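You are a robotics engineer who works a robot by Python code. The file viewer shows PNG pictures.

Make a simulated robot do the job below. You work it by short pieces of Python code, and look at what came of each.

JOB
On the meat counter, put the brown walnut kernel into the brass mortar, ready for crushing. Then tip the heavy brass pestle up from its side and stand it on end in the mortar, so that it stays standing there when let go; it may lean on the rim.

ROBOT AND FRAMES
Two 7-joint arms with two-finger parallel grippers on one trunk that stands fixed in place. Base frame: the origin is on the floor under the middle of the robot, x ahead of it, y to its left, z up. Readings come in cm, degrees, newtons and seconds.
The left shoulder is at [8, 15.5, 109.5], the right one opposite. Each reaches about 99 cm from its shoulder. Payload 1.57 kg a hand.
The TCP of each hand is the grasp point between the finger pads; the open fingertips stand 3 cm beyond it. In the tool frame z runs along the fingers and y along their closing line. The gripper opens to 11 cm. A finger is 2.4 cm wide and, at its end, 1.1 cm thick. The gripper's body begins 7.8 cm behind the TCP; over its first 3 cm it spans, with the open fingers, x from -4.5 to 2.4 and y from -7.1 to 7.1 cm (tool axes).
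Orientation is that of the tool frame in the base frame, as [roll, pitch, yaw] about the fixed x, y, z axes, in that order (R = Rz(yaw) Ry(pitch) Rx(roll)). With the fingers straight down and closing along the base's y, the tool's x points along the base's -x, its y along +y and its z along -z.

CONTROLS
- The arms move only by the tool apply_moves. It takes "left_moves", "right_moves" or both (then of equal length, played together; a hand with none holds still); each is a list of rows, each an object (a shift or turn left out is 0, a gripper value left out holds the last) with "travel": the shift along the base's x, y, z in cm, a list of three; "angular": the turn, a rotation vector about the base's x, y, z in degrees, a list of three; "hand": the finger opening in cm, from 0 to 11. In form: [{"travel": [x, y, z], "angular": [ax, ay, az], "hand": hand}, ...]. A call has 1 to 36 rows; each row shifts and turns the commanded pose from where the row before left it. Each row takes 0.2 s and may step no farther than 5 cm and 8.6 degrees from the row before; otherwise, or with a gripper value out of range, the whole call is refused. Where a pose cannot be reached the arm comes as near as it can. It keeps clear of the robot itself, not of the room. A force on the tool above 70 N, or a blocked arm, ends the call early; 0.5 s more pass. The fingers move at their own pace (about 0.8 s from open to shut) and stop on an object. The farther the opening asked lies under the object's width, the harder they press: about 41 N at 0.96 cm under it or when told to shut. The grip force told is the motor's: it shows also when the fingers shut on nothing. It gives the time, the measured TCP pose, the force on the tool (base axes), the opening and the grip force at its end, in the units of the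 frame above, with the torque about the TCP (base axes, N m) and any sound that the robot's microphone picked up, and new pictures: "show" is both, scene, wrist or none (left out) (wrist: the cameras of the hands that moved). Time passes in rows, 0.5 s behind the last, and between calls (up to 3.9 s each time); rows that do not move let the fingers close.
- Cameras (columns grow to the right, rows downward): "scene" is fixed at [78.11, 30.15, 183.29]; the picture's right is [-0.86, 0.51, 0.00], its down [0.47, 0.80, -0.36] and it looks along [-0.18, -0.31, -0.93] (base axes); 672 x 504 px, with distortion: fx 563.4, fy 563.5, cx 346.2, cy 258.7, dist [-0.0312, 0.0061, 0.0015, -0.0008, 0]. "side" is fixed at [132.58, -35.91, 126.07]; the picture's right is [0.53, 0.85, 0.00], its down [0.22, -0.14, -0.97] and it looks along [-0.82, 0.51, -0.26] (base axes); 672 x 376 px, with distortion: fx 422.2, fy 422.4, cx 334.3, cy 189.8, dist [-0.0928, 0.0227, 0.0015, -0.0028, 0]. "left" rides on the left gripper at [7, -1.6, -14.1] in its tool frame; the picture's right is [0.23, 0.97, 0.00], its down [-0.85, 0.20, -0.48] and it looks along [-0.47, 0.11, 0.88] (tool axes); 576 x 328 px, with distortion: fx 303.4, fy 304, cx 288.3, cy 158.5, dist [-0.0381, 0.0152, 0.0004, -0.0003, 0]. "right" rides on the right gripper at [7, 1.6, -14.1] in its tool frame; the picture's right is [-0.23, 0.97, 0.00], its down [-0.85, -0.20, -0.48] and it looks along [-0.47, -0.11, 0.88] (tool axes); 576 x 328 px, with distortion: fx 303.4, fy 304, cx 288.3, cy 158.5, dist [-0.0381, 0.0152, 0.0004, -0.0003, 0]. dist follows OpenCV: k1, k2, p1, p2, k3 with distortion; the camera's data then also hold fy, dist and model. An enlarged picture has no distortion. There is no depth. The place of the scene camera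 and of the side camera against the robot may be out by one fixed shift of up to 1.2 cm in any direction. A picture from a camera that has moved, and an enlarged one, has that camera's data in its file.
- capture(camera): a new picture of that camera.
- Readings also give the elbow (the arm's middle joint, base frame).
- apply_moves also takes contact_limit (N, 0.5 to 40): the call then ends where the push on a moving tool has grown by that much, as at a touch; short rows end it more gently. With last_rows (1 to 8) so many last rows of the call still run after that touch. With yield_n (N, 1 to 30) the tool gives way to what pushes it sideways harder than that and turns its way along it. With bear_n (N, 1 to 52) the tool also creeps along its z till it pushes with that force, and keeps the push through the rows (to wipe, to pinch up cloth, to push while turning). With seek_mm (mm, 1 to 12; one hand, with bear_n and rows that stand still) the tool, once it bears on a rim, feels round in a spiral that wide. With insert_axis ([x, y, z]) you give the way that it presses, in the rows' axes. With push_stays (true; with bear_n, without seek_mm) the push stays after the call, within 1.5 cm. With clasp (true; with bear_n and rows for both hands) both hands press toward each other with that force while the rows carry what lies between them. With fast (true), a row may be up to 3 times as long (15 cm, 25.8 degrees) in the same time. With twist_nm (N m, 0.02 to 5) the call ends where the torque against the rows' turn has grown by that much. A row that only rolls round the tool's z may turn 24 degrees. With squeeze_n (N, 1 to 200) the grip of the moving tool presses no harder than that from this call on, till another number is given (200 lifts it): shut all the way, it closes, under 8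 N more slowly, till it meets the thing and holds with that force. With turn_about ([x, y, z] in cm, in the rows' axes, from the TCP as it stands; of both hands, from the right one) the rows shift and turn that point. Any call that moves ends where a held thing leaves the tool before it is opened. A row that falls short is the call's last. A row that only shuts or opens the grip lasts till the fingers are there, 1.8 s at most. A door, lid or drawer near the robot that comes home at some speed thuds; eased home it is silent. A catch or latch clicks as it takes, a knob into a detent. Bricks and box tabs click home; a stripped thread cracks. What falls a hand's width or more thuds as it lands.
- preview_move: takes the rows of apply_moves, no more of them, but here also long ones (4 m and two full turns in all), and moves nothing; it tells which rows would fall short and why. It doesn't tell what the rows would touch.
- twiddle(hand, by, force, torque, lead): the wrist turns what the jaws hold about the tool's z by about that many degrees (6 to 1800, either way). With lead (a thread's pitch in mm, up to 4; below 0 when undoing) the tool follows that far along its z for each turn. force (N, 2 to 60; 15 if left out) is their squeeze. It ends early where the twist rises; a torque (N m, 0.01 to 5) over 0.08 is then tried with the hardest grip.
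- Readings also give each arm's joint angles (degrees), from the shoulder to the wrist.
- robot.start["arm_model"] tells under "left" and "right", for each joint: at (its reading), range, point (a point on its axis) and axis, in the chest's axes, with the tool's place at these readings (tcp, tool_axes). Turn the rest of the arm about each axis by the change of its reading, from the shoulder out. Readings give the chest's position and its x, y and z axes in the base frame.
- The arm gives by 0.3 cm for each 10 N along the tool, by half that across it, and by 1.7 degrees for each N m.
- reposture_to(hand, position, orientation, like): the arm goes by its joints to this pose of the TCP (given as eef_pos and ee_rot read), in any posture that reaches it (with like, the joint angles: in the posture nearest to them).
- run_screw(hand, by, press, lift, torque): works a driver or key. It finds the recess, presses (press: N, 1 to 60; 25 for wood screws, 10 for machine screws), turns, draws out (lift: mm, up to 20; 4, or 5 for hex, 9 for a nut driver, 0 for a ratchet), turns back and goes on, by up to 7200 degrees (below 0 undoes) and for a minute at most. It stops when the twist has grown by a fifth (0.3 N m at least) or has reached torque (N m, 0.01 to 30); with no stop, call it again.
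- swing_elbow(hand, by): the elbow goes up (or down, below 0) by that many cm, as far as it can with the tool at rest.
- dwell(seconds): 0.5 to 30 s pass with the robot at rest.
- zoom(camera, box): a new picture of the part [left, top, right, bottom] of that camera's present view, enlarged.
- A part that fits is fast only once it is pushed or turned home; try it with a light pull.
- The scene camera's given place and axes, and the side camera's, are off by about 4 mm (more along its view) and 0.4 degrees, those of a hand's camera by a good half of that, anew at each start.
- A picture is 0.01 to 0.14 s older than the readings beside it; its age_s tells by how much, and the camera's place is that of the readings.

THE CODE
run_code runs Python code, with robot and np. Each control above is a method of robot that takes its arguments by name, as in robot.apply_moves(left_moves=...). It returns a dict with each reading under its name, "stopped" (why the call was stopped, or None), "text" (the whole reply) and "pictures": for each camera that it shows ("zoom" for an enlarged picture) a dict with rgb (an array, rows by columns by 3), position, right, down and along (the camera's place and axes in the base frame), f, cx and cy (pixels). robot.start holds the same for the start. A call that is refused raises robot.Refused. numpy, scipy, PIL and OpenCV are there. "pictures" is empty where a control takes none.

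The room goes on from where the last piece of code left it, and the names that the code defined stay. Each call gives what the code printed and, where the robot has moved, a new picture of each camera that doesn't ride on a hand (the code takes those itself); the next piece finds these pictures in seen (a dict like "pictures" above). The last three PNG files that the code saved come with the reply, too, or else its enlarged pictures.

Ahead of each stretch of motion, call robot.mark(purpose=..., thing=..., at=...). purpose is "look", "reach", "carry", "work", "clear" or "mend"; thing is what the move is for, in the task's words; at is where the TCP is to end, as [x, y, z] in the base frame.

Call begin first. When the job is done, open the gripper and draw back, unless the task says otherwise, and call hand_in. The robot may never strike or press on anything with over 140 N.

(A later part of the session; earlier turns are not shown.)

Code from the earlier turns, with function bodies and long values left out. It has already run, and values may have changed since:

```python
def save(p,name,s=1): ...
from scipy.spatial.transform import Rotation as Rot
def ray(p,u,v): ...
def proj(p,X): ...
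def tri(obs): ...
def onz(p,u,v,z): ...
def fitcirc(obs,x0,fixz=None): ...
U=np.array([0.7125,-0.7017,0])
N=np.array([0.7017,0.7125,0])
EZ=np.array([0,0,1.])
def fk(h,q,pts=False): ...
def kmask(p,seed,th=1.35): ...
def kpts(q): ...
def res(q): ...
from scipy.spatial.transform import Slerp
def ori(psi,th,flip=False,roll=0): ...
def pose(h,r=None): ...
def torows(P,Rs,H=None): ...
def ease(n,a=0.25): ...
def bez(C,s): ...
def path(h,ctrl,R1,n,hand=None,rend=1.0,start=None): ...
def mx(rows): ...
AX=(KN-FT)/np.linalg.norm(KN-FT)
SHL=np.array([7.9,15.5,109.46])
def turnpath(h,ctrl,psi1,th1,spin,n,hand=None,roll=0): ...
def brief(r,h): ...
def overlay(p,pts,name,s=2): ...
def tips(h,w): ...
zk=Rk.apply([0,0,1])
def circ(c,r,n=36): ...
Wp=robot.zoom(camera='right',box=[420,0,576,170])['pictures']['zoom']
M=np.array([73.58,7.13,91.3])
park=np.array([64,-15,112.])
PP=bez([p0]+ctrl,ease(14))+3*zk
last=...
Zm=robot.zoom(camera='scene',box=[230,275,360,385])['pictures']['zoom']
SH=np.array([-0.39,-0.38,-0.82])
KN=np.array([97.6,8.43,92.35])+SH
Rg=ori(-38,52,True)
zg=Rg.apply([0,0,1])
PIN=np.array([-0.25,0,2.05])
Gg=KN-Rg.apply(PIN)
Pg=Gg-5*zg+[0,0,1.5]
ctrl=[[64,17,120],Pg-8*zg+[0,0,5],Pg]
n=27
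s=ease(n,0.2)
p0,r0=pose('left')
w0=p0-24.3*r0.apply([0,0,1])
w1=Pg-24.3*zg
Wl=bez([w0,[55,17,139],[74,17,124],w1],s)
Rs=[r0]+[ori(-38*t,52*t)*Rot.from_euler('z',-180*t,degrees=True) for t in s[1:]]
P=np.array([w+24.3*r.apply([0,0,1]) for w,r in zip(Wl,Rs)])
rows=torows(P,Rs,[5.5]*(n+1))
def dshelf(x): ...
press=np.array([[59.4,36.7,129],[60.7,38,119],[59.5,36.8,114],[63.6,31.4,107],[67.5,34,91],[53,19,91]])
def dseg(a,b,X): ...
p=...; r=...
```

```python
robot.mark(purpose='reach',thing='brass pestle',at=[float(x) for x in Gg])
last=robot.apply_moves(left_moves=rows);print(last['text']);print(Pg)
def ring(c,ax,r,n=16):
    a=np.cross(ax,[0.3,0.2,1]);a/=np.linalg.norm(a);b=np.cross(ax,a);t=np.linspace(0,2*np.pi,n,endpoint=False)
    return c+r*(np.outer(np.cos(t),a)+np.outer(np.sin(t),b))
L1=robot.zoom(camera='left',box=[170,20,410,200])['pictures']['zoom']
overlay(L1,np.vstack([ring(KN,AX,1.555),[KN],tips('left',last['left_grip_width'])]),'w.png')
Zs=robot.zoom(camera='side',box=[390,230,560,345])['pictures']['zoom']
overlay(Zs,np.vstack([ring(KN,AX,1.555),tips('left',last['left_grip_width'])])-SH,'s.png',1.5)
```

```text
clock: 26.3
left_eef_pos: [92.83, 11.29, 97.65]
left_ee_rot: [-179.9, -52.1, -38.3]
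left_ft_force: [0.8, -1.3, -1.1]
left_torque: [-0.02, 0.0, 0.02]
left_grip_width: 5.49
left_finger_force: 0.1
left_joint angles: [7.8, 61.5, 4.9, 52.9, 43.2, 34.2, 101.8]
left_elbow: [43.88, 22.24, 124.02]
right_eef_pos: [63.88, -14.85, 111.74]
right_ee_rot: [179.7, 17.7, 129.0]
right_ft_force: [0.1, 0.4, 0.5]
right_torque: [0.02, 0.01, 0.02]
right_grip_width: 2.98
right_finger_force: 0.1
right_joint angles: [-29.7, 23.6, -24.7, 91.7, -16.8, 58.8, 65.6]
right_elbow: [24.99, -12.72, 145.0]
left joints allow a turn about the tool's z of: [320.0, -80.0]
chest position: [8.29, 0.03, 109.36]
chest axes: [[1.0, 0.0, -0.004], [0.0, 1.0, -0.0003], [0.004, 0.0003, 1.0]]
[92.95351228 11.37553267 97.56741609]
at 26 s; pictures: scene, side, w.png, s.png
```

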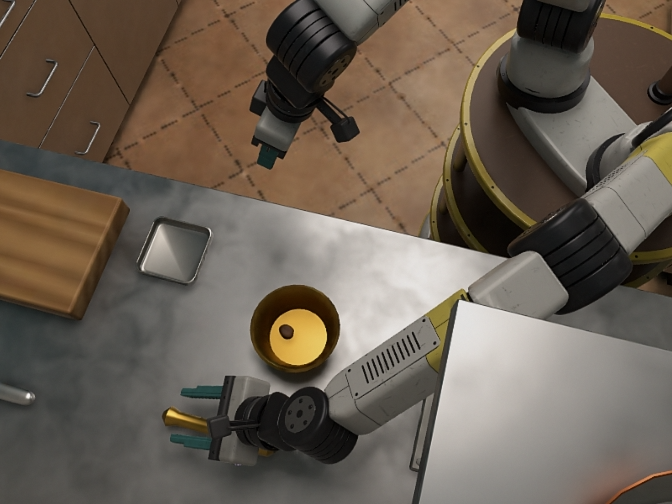

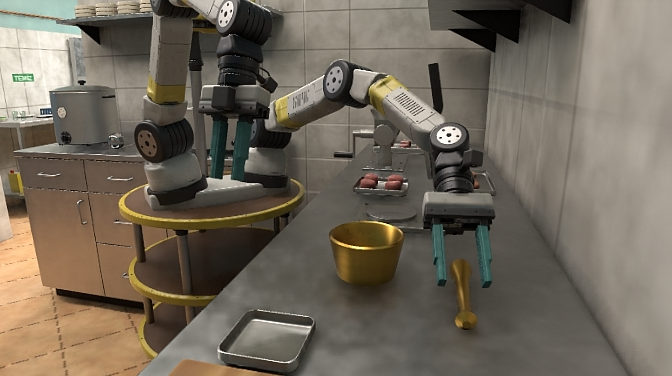

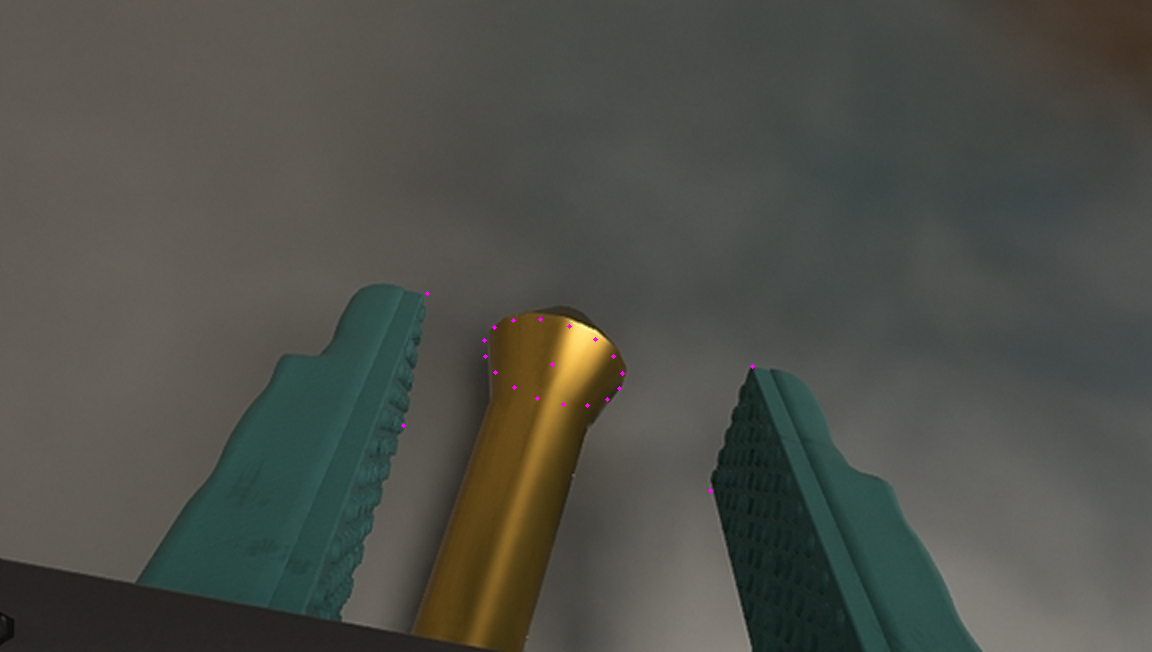

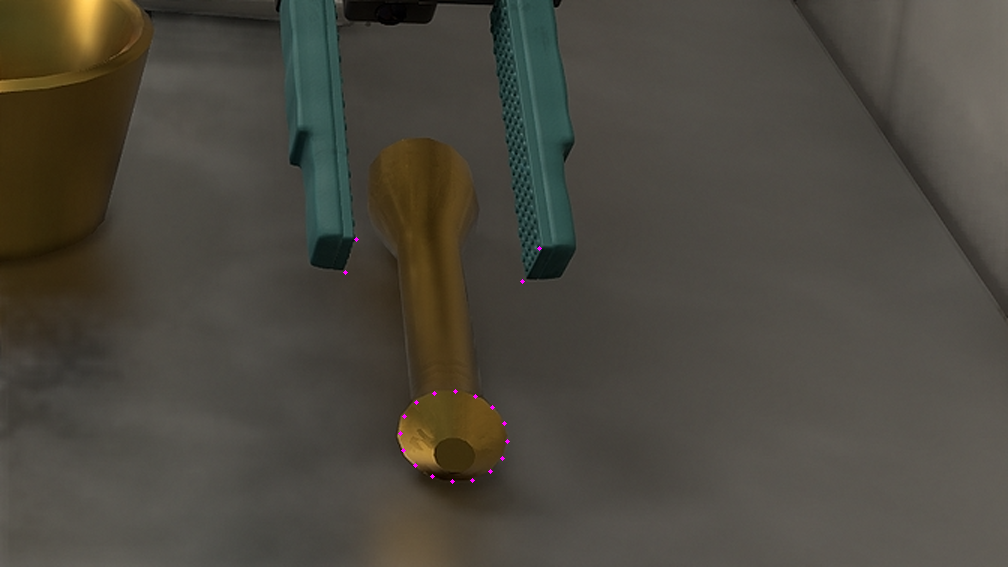

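```python
KN=np.array([97.27,7.98,91.5])
Rg=ori(-40,52,True);zg=Rg.apply([0,0,1]);Gg=KN-Rg.apply(PIN)
rows=path('left',[Gg+[0,0,1.5]-1*zg,Gg],Rg,14,4.6,rend=0.7)
pv=robot.preview_move(left_moves=rows)['text'];print(mx(rows),pv)
if pv.startswith('every'):
    robot.mark(purpose='reach',thing='brass pestle',at=[float(x) for x in Gg])
    last=robot.apply_moves(left_moves=rows,contact_limit=4);brief(last,'left');print(Gg)
L1=robot.zoom(camera='left',box=[170,20,410,200])['pictures']['zoom']
overlay(L1,np.vstack([ring(KN,AX,1.555),[KN],tips('left',last['left_grip_width'])]),'w.png')
Zs=robot.zoom(camera='side',box=[390,230,560,345])['pictures']['zoom']
overlay(Zs,np.vstack([tips('left',last['left_grip_width'])])-SH,'s.png',1.5)
Zt=robot.zoom(camera='scene',box=[140,370,270,470])['pictures']['zoom'];save(Zt,'t.png')
```

```text
(np.float64(0.59), np.float64(0.24)) every row is in reach
{'stopped': None, 'clock': 30.3, 'left_eef_pos': [95.91, 8.88, 92.91], 'left_ee_rot': [179.8, -51.6, -39.6], 'left_ft_force': [-0.8, -0.4, 0.3], 'left_torque': [0.01, -0.01, 0.03], 'left_grip_width': 4.61, 'left_finger_force': 0.1, 'left_joint angles': [4.9, 74.5, 1.7, 33.4, 40.8, 40.4, 107.7], 'left_elbow': [46.56, 19.84, 115.67], "left joints allow a turn about the tool's z of": [300.0, -70.0]}
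[96.15042093  8.91943838 92.95910871]
at 30 s; pictures: scene, side, w.png, s.png, t.png
```

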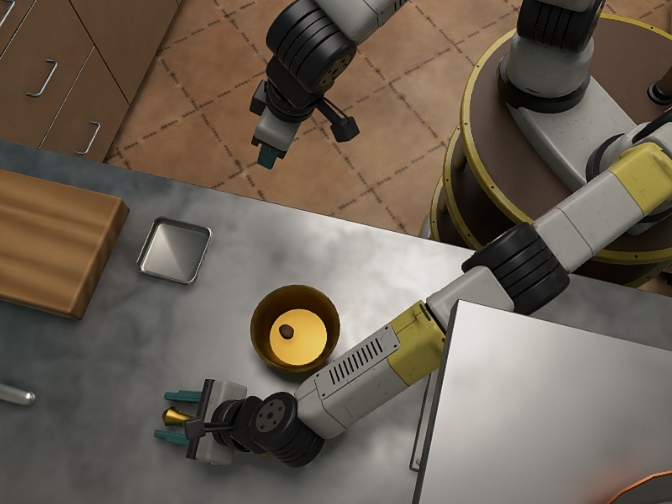

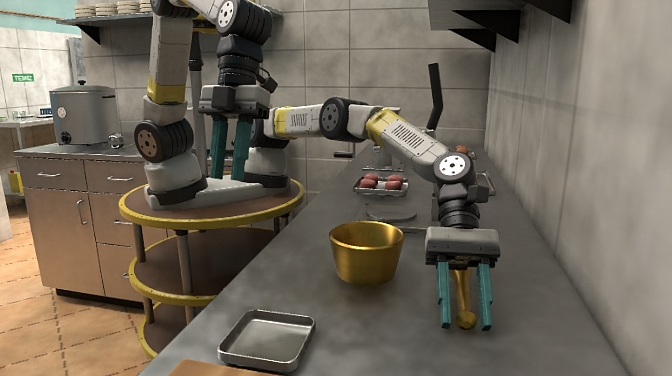

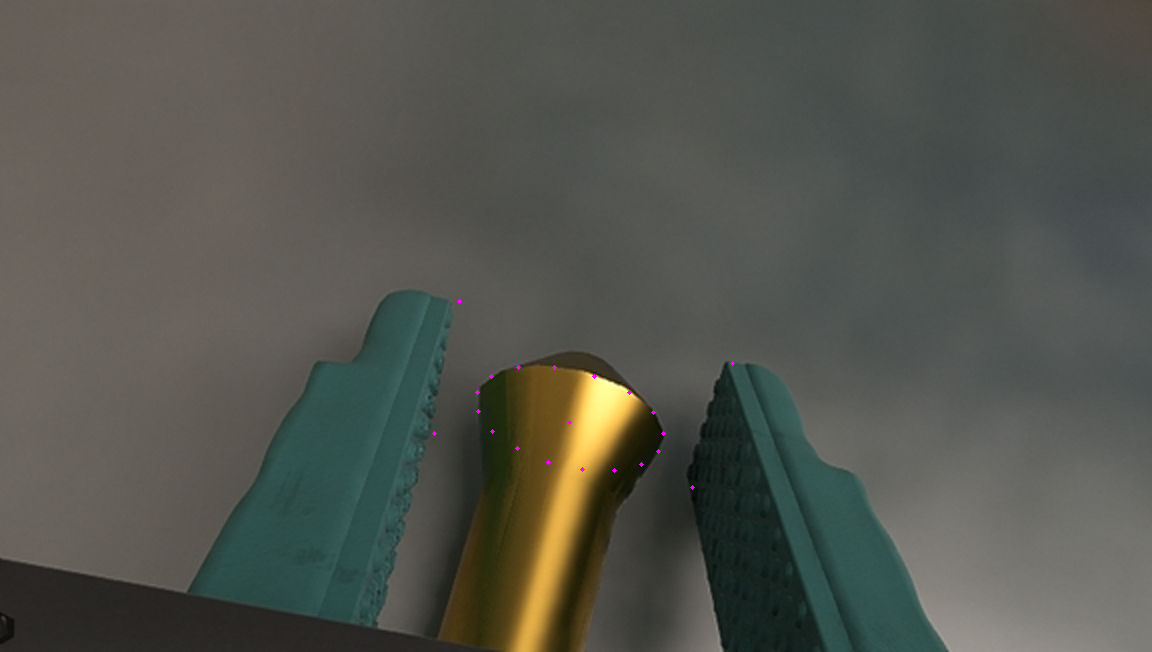

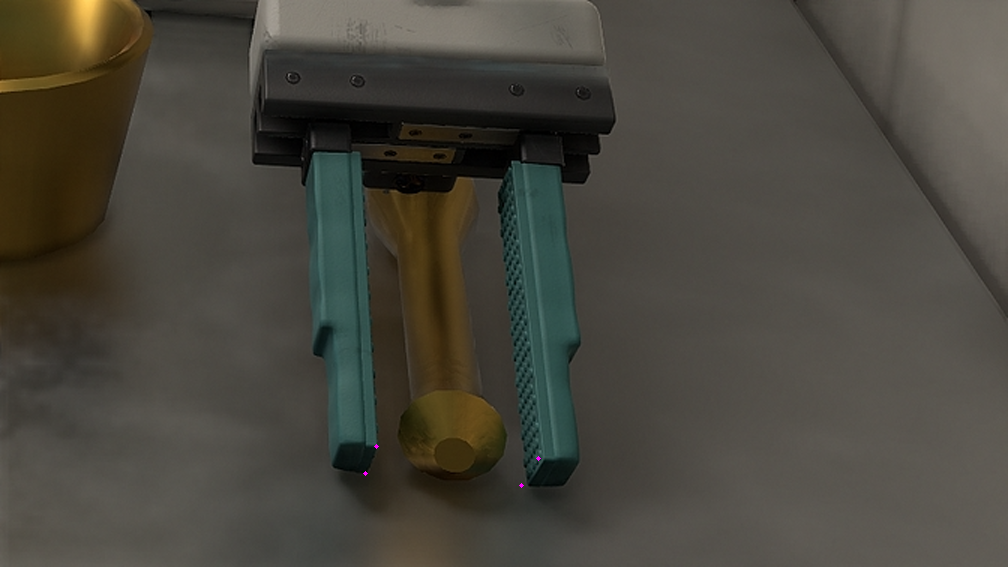

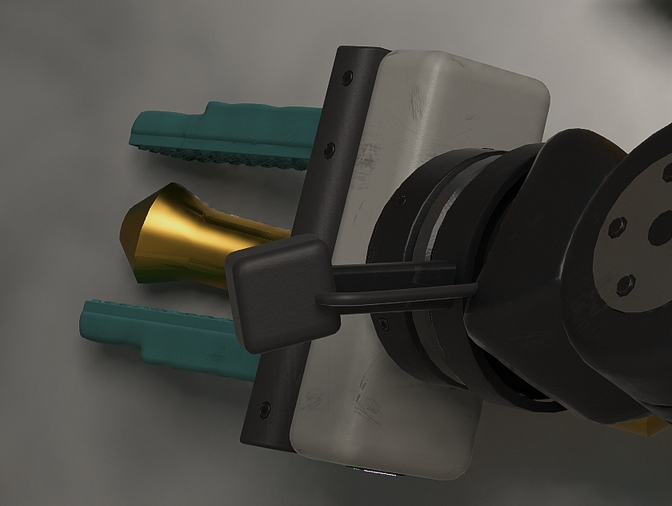

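```python
last=robot.apply_moves(left_moves=[{'travel':[0.2,0.0,0],'hand':0},{'hand':0},{'hand':0},{'hand':0},{'hand':0}],squeeze_n=18);brief(last,'left')
p,r=pose('left');print('knob in tool',r.inv().apply(KN-p))
L1=robot.zoom(camera='left',box=[170,20,410,200])['pictures']['zoom']
overlay(L1,np.vstack([ring(KN,AX,1.555),[KN],tips('left',last['left_grip_width'])]),'w.png')
Zs=robot.zoom(camera='side',box=[390,230,560,345])['pictures']['zoom'];save(Zs,'s.png')
Zt=robot.zoom(camera='scene',box=[140,370,270,470])['pictures']['zoom'];save(Zt,'t.png')
```

```text
{'stopped': None, 'clock': 31.8, 'left_eef_pos': [96.24, 9.0, 92.88], 'left_ee_rot': [179.4, -52.0, -39.2], 'left_ft_force': [-1.4, -0.4, 0.5], 'left_mean force': [0.07, 0.12, -0.11], 'left_torque': [-0.05, -0.02, 0.04], 'left_grip_width': 3.12, 'left_finger_force': 16.4, 'left_joint angles': [4.8, 75.7, 1.2, 30.8, 40.6, 41.7, 108.8], 'left_elbow': [46.67, 19.57, 114.65], "left joints allow a turn about the tool's z of": [300.0, -60.0]}
knob in tool [-0.19913985  0.11864226  1.98795557]
at 32 s; pictures: scene, side, w.png, s.png, t.png
```

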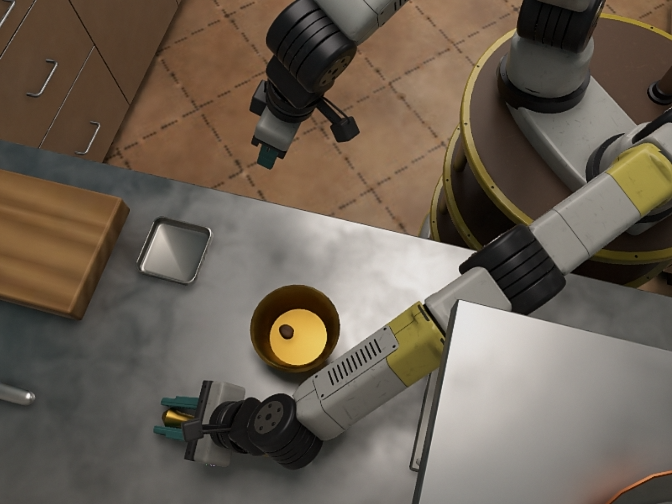

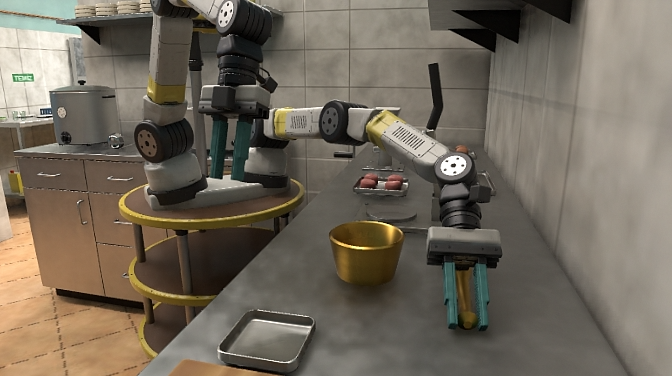

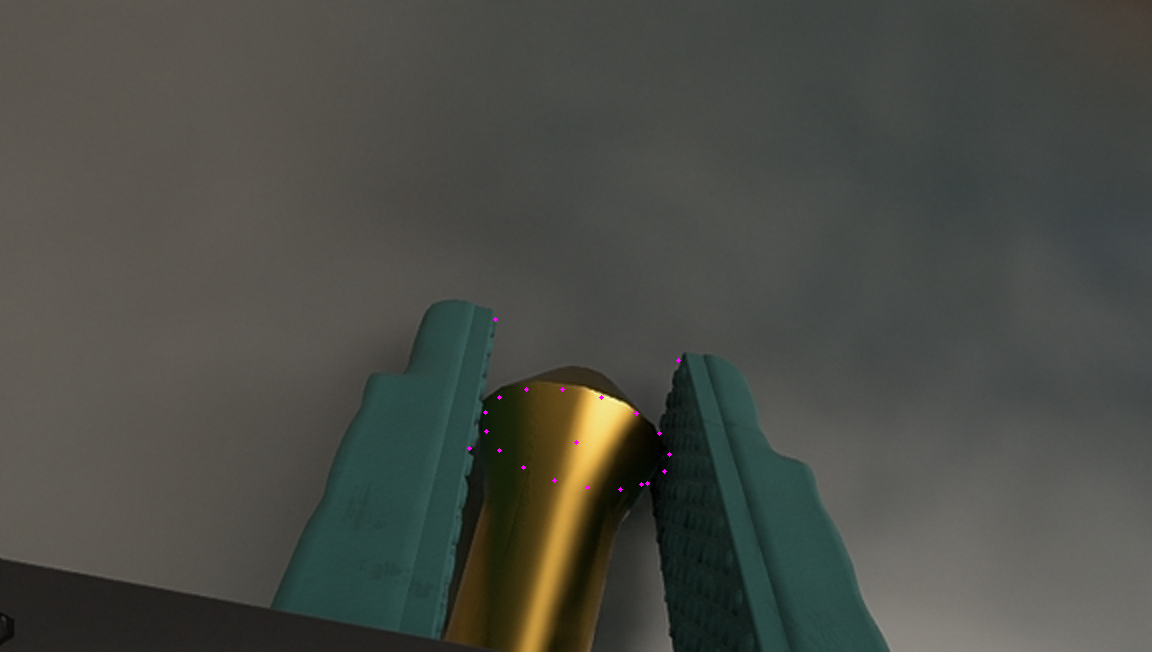

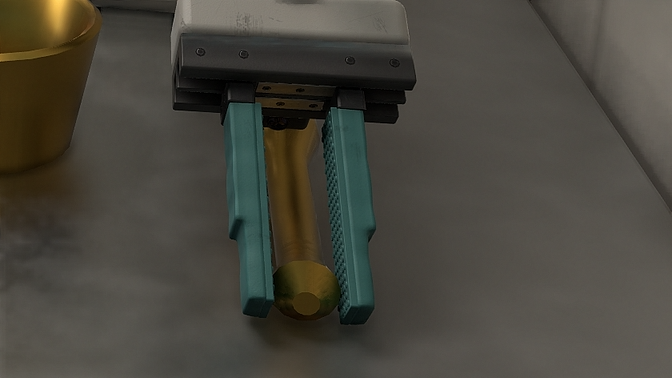

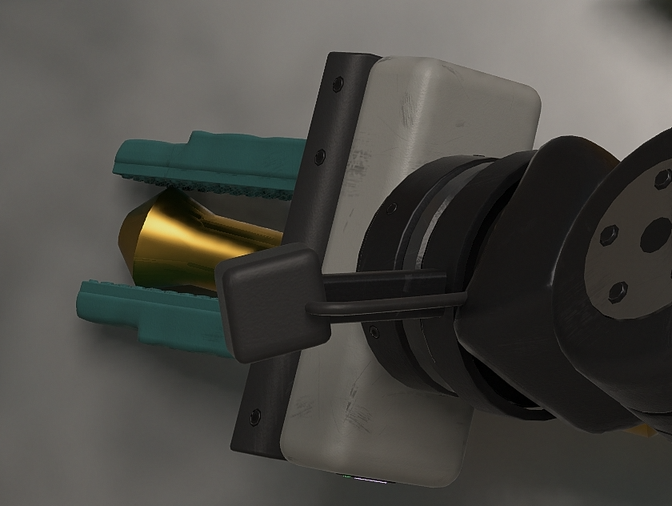

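```python
p,r=pose('left');PIN=np.array([-0.15,0,2.05]);K0=p+r.apply(PIN)
dirv=lambda a:np.array([np.cos(np.radians(a)),np.sin(np.radians(a)),0])
A0=-1.42;C1=K0-16.79*dirv(-44.7)-[0,0,1.555];print(K0,C1)
def arc(al):
    t=(al-A0)/(90-A0);psi=-39.6+29.6*t;pp=psi-5.1*(1-t);a=np.radians(al)
    if al<=43.6: k=C1+(16.75*np.cos(a)-1.97*np.sin(a))*dirv(pp)+(16.75*np.sin(a)+1.97*np.cos(a))*EZ
    else:
        ts=(43.6-A0)/(90-A0);C2=C1-1.174*dirv(-39.6+29.6*ts-5.1*(1-ts))
        k=C2+(17.6*np.cos(a)-1.16*np.sin(a))*dirv(pp)+(17.6*np.sin(a)+1.16*np.cos(a))*EZ
    R_=ori(psi,52,True);return k-R_.apply(PIN),R_,k
for al in (A0,15,30,45,60,75,90):
    q,R_,k=arc(al);w=q-24.3*R_.apply([0,0,1]);print(al,k.round(1),'wrist',w.round(1),np.linalg.norm(w-SHL).round(1))
def arcrows(a0,a1,n):
    p,r=pose('left');S_=[arc(a0+(a1-a0)*t) for t in ease(n)[1:]]
    return torows([p]+[x[0] for x in S_],[r]+[x[1] for x in S_])
rows=arcrows(A0,22,8);print(mx(rows),robot.preview_move(left_moves=arcrows(A0,90,20))['text'])
robot.mark(purpose='work',thing='brass pestle',at=[float(x) for x in arc(90)[0]])
last=robot.apply_moves(left_moves=rows);brief(last,'left')
L2=robot.zoom(camera='left',box=[170,20,410,200])['pictures']['zoom']
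p,r=pose('left')
overlay(L2,np.vstack([[p+r.apply(PIN)],tips('left',last['left_grip_width'])]),'w.png')
Zs=robot.zoom(camera='side',box=[390,200,590,335])['pictures']['zoom'];overlay(Zs,[p+r.apply(PIN)-SH],'s.png',1.5)
```

```text
[97.40666038  8.02079347 91.49976156] [85.47233721 19.83079053 89.94476156]
-1.42 [97.4  8.  91.5] wrist [ 81.5  21.2 107.8] 73.8
15 [97.7 10.1 96.2] wrist [ 80.7  21.7 112.5] 73.1
30 [ 96.8  12.5 100. ] wrist [ 78.8  22.7 116.4] 71.6
45 [ 94.8  15.1 103.2] wrist [ 76.   23.7 119.6] 69.3
60 [ 91.7  17.5 105.8] wrist [ 72.2  24.5 122.1] 66.2
75 [ 87.7  19.4 107.2] wrist [ 67.8  24.7 123.6] 62.2
90 [ 83.3  20.6 107.5] wrist [ 62.9  24.2 123.9] 57.5
(np.float64(1.21), np.float64(1.26)) every row is in reach
{'stopped': None, 'clock': 33.8, 'left_eef_pos': [96.17, 12.07, 99.47], 'left_ee_rot': [-179.4, -51.7, -32.7], 'left_ft_force': [-0.2, -0.5, -1.4], 'left_torque': [-0.01, 0.05, 0.04], 'left_grip_width': 3.12, 'left_finger_force': 15.7, 'left_joint angles': [4.0, 65.4, -1.6, 41.5, 40.3, 36.2, 114.5], 'left_elbow': [45.26, 20.24, 121.77], "left joints allow a turn about the tool's z of": [320.0, -60.0]}
at 34 s; pictures: scene, side, w.png, s.png
```

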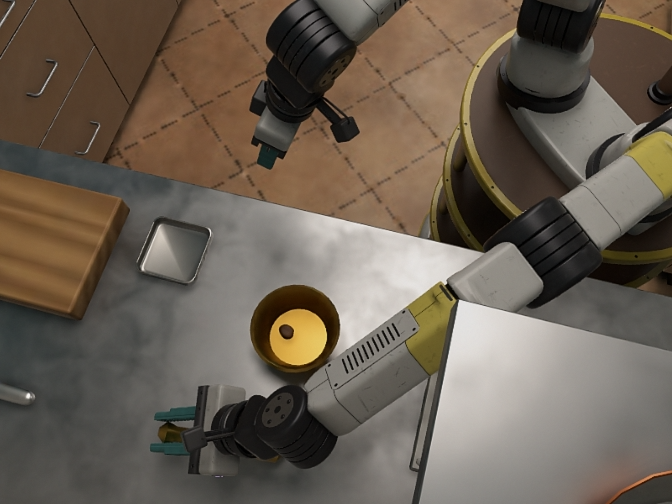

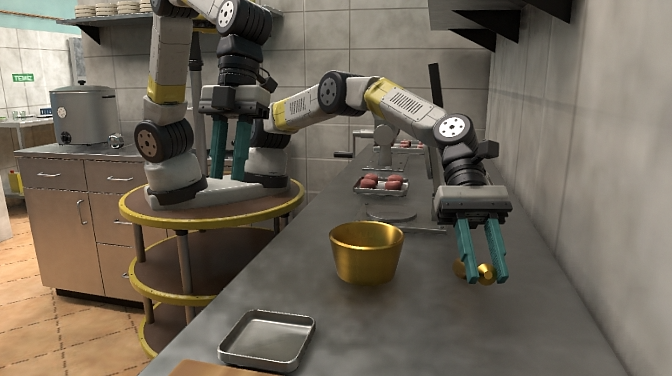

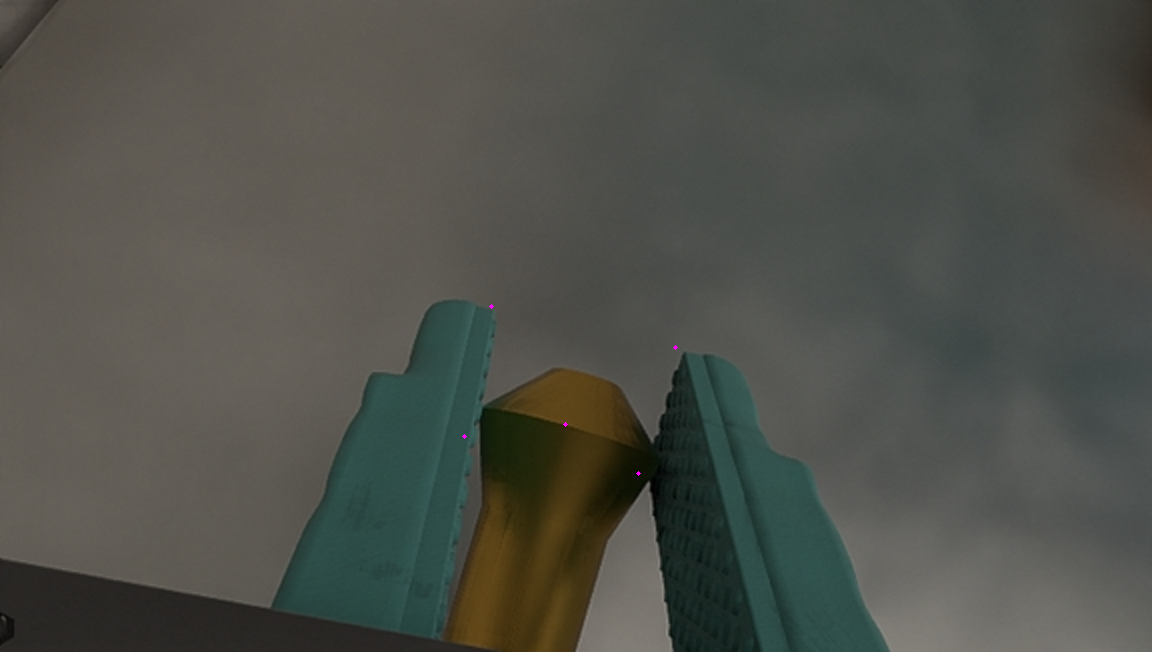

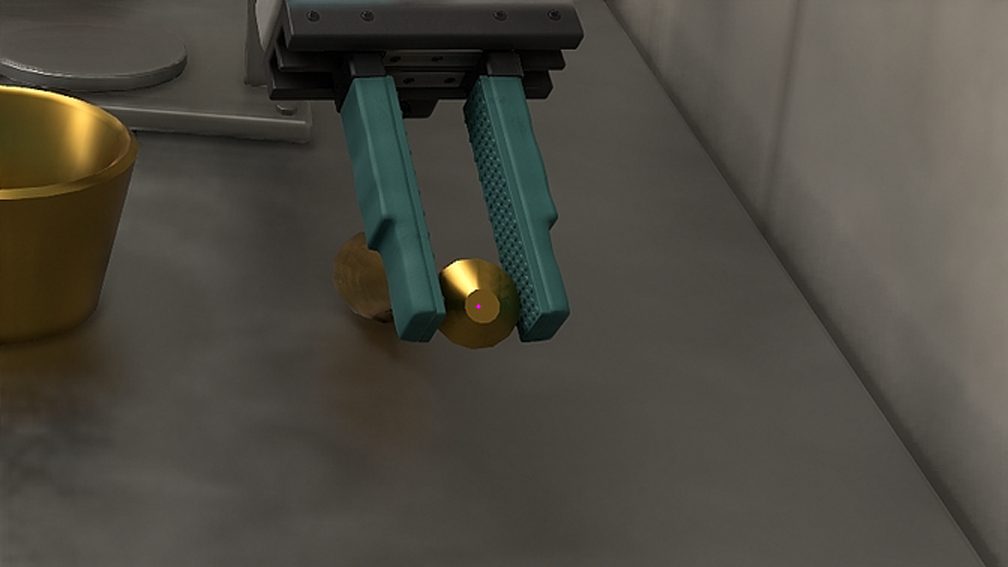

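```python
C1=C1+[0,0,0.08]
rows=arcrows(22,90,18);print(mx(rows))
last=robot.apply_moves(left_moves=rows);print(last['text'])
p,r=pose('left');kn=p+r.apply(PIN);print(kn)
L3=robot.capture(camera='left')['pictures']['left']
overlay(L3,np.vstack([[kn,kn-17.6*EZ],tips('left',last['left_grip_width'])]),'w.png')
Zs=robot.zoom(camera='side',box=[340,160,580,295])['pictures']['zoom'];overlay(Zs,np.array([kn-t*EZ for t in (0,4,8,12,17.6)])-SH,'s.png',1.5)
Zt=robot.zoom(camera='scene',box=[200,390,350,503])['pictures']['zoom'];overlay(Zt,np.array([kn-t*EZ for t in (0,4,8,12,17.6)])-SH,'t.png',1.5)
```

```text
(np.float64(1.57), np.float64(1.62))
clock: 38.5
left_eef_pos: [81.64, 20.59, 109.04]
left_ee_rot: [179.6, -52.0, -9.7]
left_ft_force: [-0.1, 0.0, -4.7]
left_torque: [-0.03, 0.09, 0.01]
left_grip_width: 3.11
left_finger_force: 15.7
left_joint angles: [6.7, 31.0, 0.7, 92.2, 48.8, 9.2, 114.2]
left_elbow: [31.28, 23.13, 140.49]
right_eef_pos: [63.89, -14.84, 111.74]
right_ee_rot: [179.7, 17.7, 129.0]
right_ft_force: [-0.2, -0.2, 0.5]
right_torque: [-0.03, 0.0, -0.01]
right_grip_width: 2.98
right_finger_force: 0.0
right_joint angles: [-29.7, 23.7, -24.7, 91.7, -16.8, 58.8, 65.6]
right_elbow: [25.27, -13.24, 144.71]
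left joints allow a turn about the tool's z of: [360.0, -80.0]
chest position: [8.28, 0.04, 109.36]
chest axes: [[1.0, 0.0, -0.0038], [0.0, 1.0, -0.0004], [0.0038, 0.0004, 1.0]]
[ 83.13884801  20.31927806 107.65972312]
at 39 s; pictures: scene, side, w.png, s.png, t.png
```

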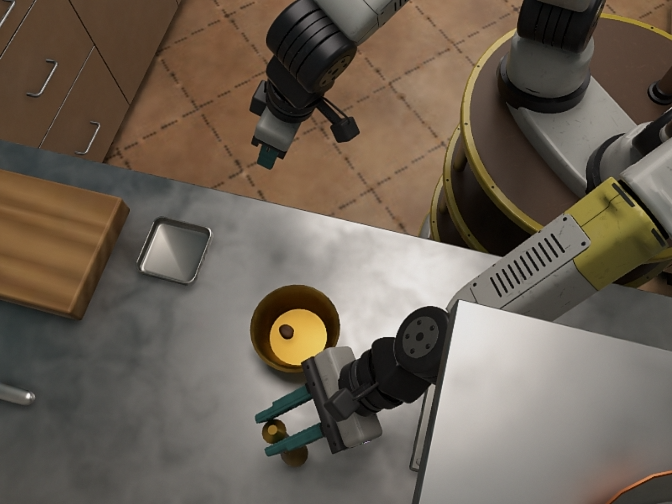

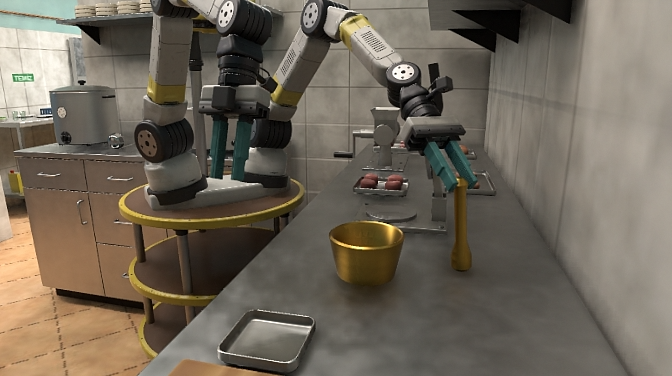

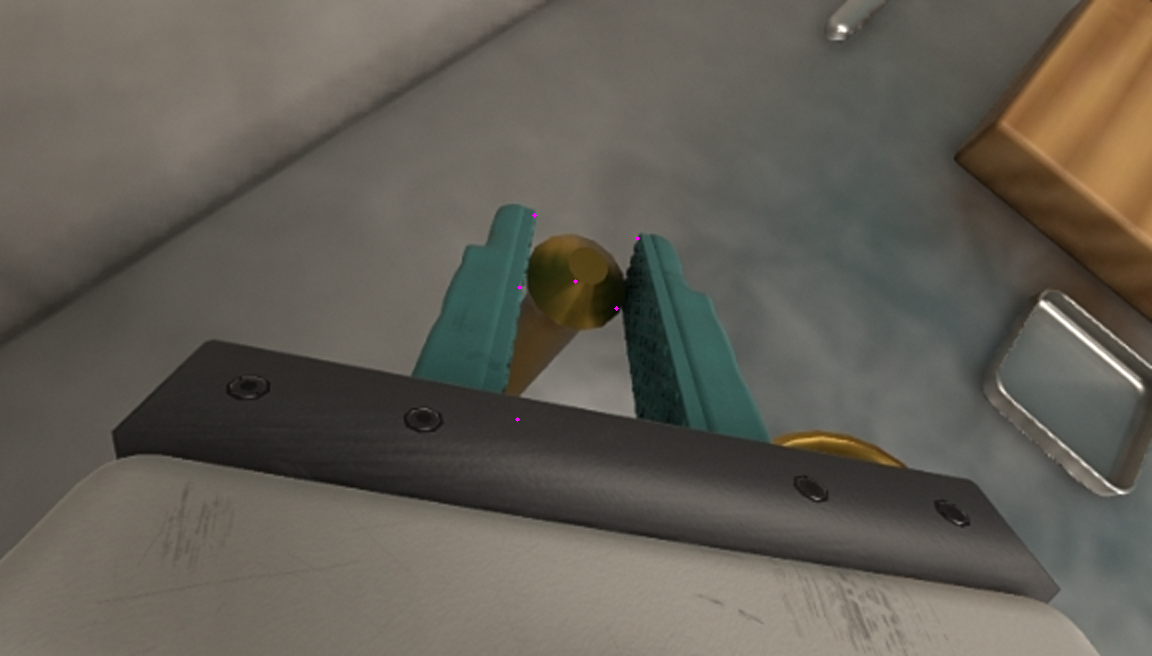

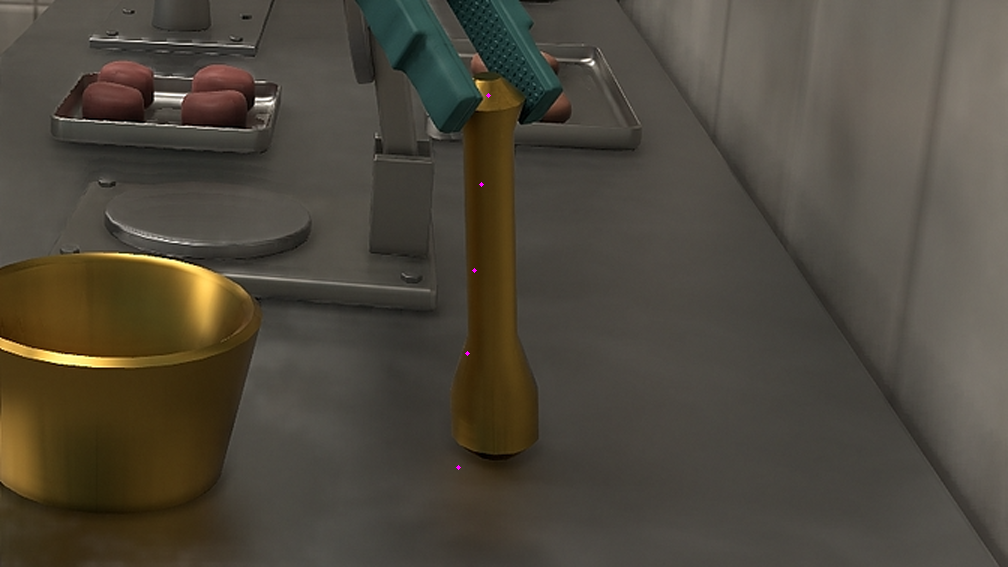

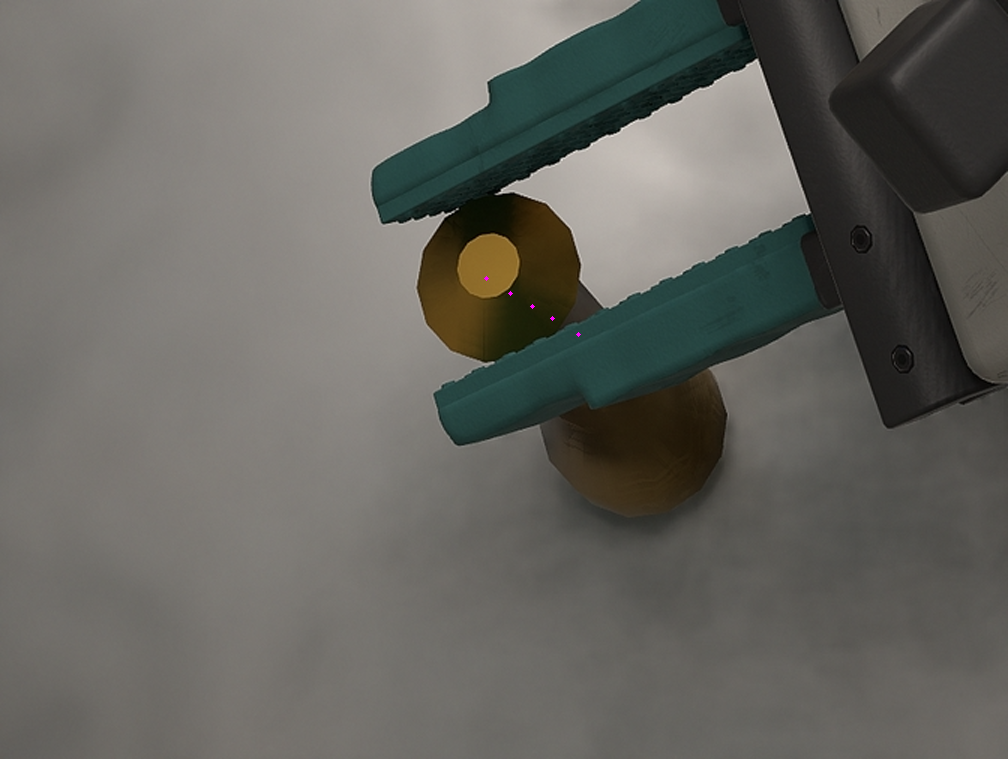

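```python
top,e1=tri([(Zt,488/1.5,265/1.5),(Zs,487/1.5,76/1.5)]);hdr,e2=tri([(Zt,640/1.5,430/1.5),(Zs,495.5/1.5,437/1.5)])
ax=(top-hdr)/np.linalg.norm(top-hdr);print(top+SH,hdr+SH,e1,e2,ax,np.degrees(np.arccos(ax[2])),np.linalg.norm(top-hdr))
p,r=pose('left')
foot=hdr+SH-0.85*ax;print('foot',foot,'ring in tool',r.inv().apply(top+SH-1.0*ax-p))
ax_t=r.inv().apply(ax);foot_t=r.inv().apply(foot-p)
def align(a,b):
    c=np.cross(a,b);s_=np.linalg.norm(c);return Rot.from_rotvec(c/s_*np.arctan2(s_,a@b))
Rm=Rot.from_euler('z',-20,degrees=True)*align(ax,EZ)*r
Mc=np.array([74.03,7.58,92.15])+SH;Kc=np.array([75.31,6.06,93.1])+SH
dd=(Mc-Kc)*[1,1,0];dd/=np.linalg.norm(dd);Ft=Mc+2.1*dd;print('target foot',Ft)
Gp=Ft-Rm.apply(foot_t)
n=22;s=ease(n,0.3)
Fp=bez([foot,foot+[0,0,11],foot+[0,0,13],Ft+[0,0,14],Ft+[0,0,5]],s)
Rs=Slerp([0,1],Rot.concatenate([r,Rm]))(np.clip(s/0.9,0,1))
P=np.array([f-R_.apply(foot_t) for f,R_ in zip(Fp,Rs)])
rows=torows(P,Rs);print(mx(rows),robot.preview_move(left_moves=rows+[{'travel':[0,0,-2.5]}]*2)['text'])
for f,q,R_ in zip(Fp,P,Rs):
    w=q-24.3*R_.apply([0,0,1]);print(np.linalg.norm((f-Mc)[:2]).round(1),f[2].round(1),'wrist',w.round(0),dshelf(w).round(0),dseg(np.array([30,23,142.]),w,press).round(0))
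```

```text
[ 82.98  20.28 108.49] [82.87 23.   90.77] [0.06, 0.06] [0.01, 0.01] [ 0.00613569 -0.15171899  0.98840462] 8.733746863047507 17.92788052169023
foot [82.86478466 23.12896115 89.92985607] ring in tool [-0.38639209 -0.08271417  2.00369538]
target foot [72.28731493  8.80631352 91.33      ]
(np.float64(1.9), np.float64(1.57)) every row is in reach
18.4 89.9 wrist [ 63.  24. 124.] 26.0 13.0
18.4 90.1 wrist [ 63.  24. 124.] 26.0 13.0
18.4 90.5 wrist [ 63.  24. 125.] 26.0 13.0
18.4 91.2 wrist [ 63.  25. 125.] 25.0 12.0
18.4 92.3 wrist [ 63.  25. 126.] 24.0 12.0
18.4 93.6 wrist [ 63.  26. 128.] 22.0 11.0
18.2 95.2 wrist [ 63.  26. 129.] 21.0 11.0
17.9 97.1 wrist [ 63.  27. 131.] 19.0 11.0
17.1 98.8 wrist [ 63.  27. 133.] 17.0 11.0
15.9 100.3 wrist [ 62.  27. 134.] 16.0 11.0
14.3 101.3 wrist [ 61.  26. 135.] 15.0 12.0
12.4 101.9 wrist [ 60.  26. 136.] 15.0 13.0
10.6 102.2 wrist [ 60.  25. 136.] 15.0 14.0
8.7 102.3 wrist [ 59.  24. 136.] 15.0 14.0
6.8 102.0 wrist [ 58.  24. 136.] 16.0 15.0
5.1 101.5 wrist [ 57.  23. 135.] 17.0 15.0
3.6 100.7 wrist [ 56.  22. 134.] 18.0 16.0
2.7 99.7 wrist [ 56.  22. 133.] 20.0 16.0
2.3 98.6 wrist [ 56.  22. 132.] 21.0 16.0
2.1 97.6 wrist [ 55.  22. 131.] 22.0 16.0
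2.1 96.9 wrist [ 55.  21. 130.] 23.0 16.0
2.1 96.5 wrist [ 55.  21. 130.] 23.0 16.0
2.1 96.3 wrist [ 55.  21. 130.] 23.0 16.0
at 39 s; pictures: scene, side
```

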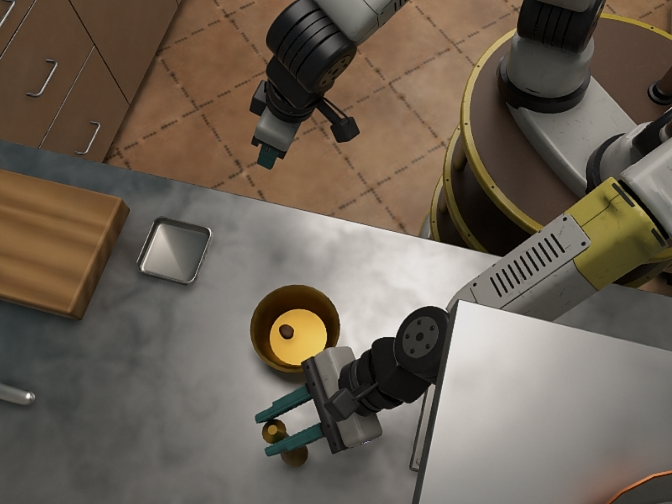

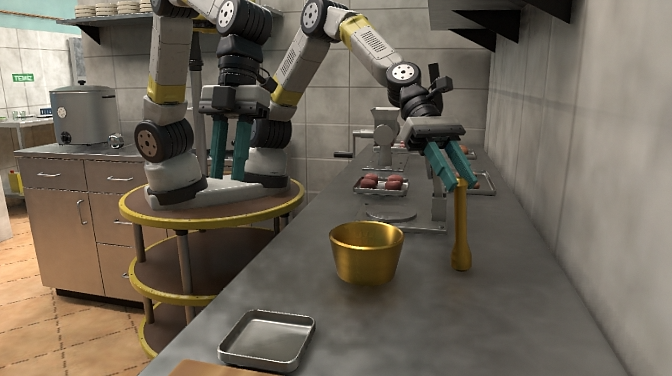

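```python
p,r=pose('left')
Fp=bez([foot,foot+[-0.5,-1.5,11],foot+[-1,-3,13],Ft+[0,0,14],Ft+[0,0,5]],s)
t=np.clip((s-0.1)/0.85,0,1);t=t*t*(3-2*t)
Rs=Slerp([0,1],Rot.concatenate([r,Rm]))(t)
P=np.array([f-R_.apply(foot_t) for f,R_ in zip(Fp,Rs)])
rows=torows(P,Rs,[0]*len(P));pv=robot.preview_move(left_moves=rows)['text'];print(mx(rows),pv)
Wl=np.array([q-24.3*R_.apply([0,0,1]) for q,R_ in zip(P,Rs)]);rr=np.linalg.norm((Fp-Mc)[:,:2],axis=1)
clr=Fp[(rr>4.2)&(rr<10),2].min()-97.5;print('wrist y max',Wl[:,1].max(),'rim clearance',clr)
if pv.startswith('every') and Wl[:,1].max()<25.5 and clr>2.5:
    robot.mark(purpose='carry',thing='brass pestle',at=[float(x) for x in Gp])
    last=robot.apply_moves(left_moves=rows,squeeze_n=24);print(last['text'])
def look():
    global L3,Zs,Zt
    p,r=pose('left');f=p+r.apply(foot_t);a=r.apply(ax_t);pts=np.array([f+a*t for t in (0,3.1,6,12,17.7,18.75)])
    L3=robot.capture(camera='left')['pictures']['left'];overlay(L3,pts,'w.png')
    Zs=robot.zoom(camera='side',box=[240,130,500,290])['pictures']['zoom'];overlay(Zs,pts-SH,'s.png',1.5)
    Zt=robot.zoom(camera='scene',box=[220,275,360,385])['pictures']['zoom'];overlay(Zt,np.vstack([pts,ring(f+0.85*a,a,1.97)])-SH,'t.png',1.5)
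look()
```

```text
(np.float64(1.82), np.float64(2.49)) every row is in reach
wrist y max 23.98348673590172 rim clearance 4.1296838709357075
clock: 43.2
left_eef_pos: [71.42, 9.63, 115.71]
left_ee_rot: [165.7, -53.1, -18.5]
left_ft_force: [-0.6, 0.0, -4.2]
left_torque: [0.03, 0.05, 0.0]
left_grip_width: 3.1
left_finger_force: 23.6
left_joint angles: [3.4, 17.4, 0.5, 104.5, 62.6, 27.7, 97.9]
left_elbow: [23.24, 22.23, 145.14]
right_eef_pos: [63.89, -14.85, 111.74]
right_ee_rot: [179.7, 17.7, 129.0]
right_ft_force: [0.1, 0.3, -1.1]
right_torque: [0.01, -0.02, 0.02]
right_grip_width: 2.98
right_finger_force: 0.1
right_joint angles: [-29.6, 23.8, -24.6, 91.6, -16.8, 58.8, 65.5]
right_elbow: [25.27, -13.24, 144.71]
left joints allow a turn about the tool's z of: [360.0, -80.0]
chest position: [8.24, 0.03, 109.36]
chest axes: [[1.0, 0.0, -0.0035], [0.0, 1.0, -0.0003], [0.0035, 0.0003, 1.0]]
at 43 s; pictures: scene, side, w.png, s.png, t.png
```

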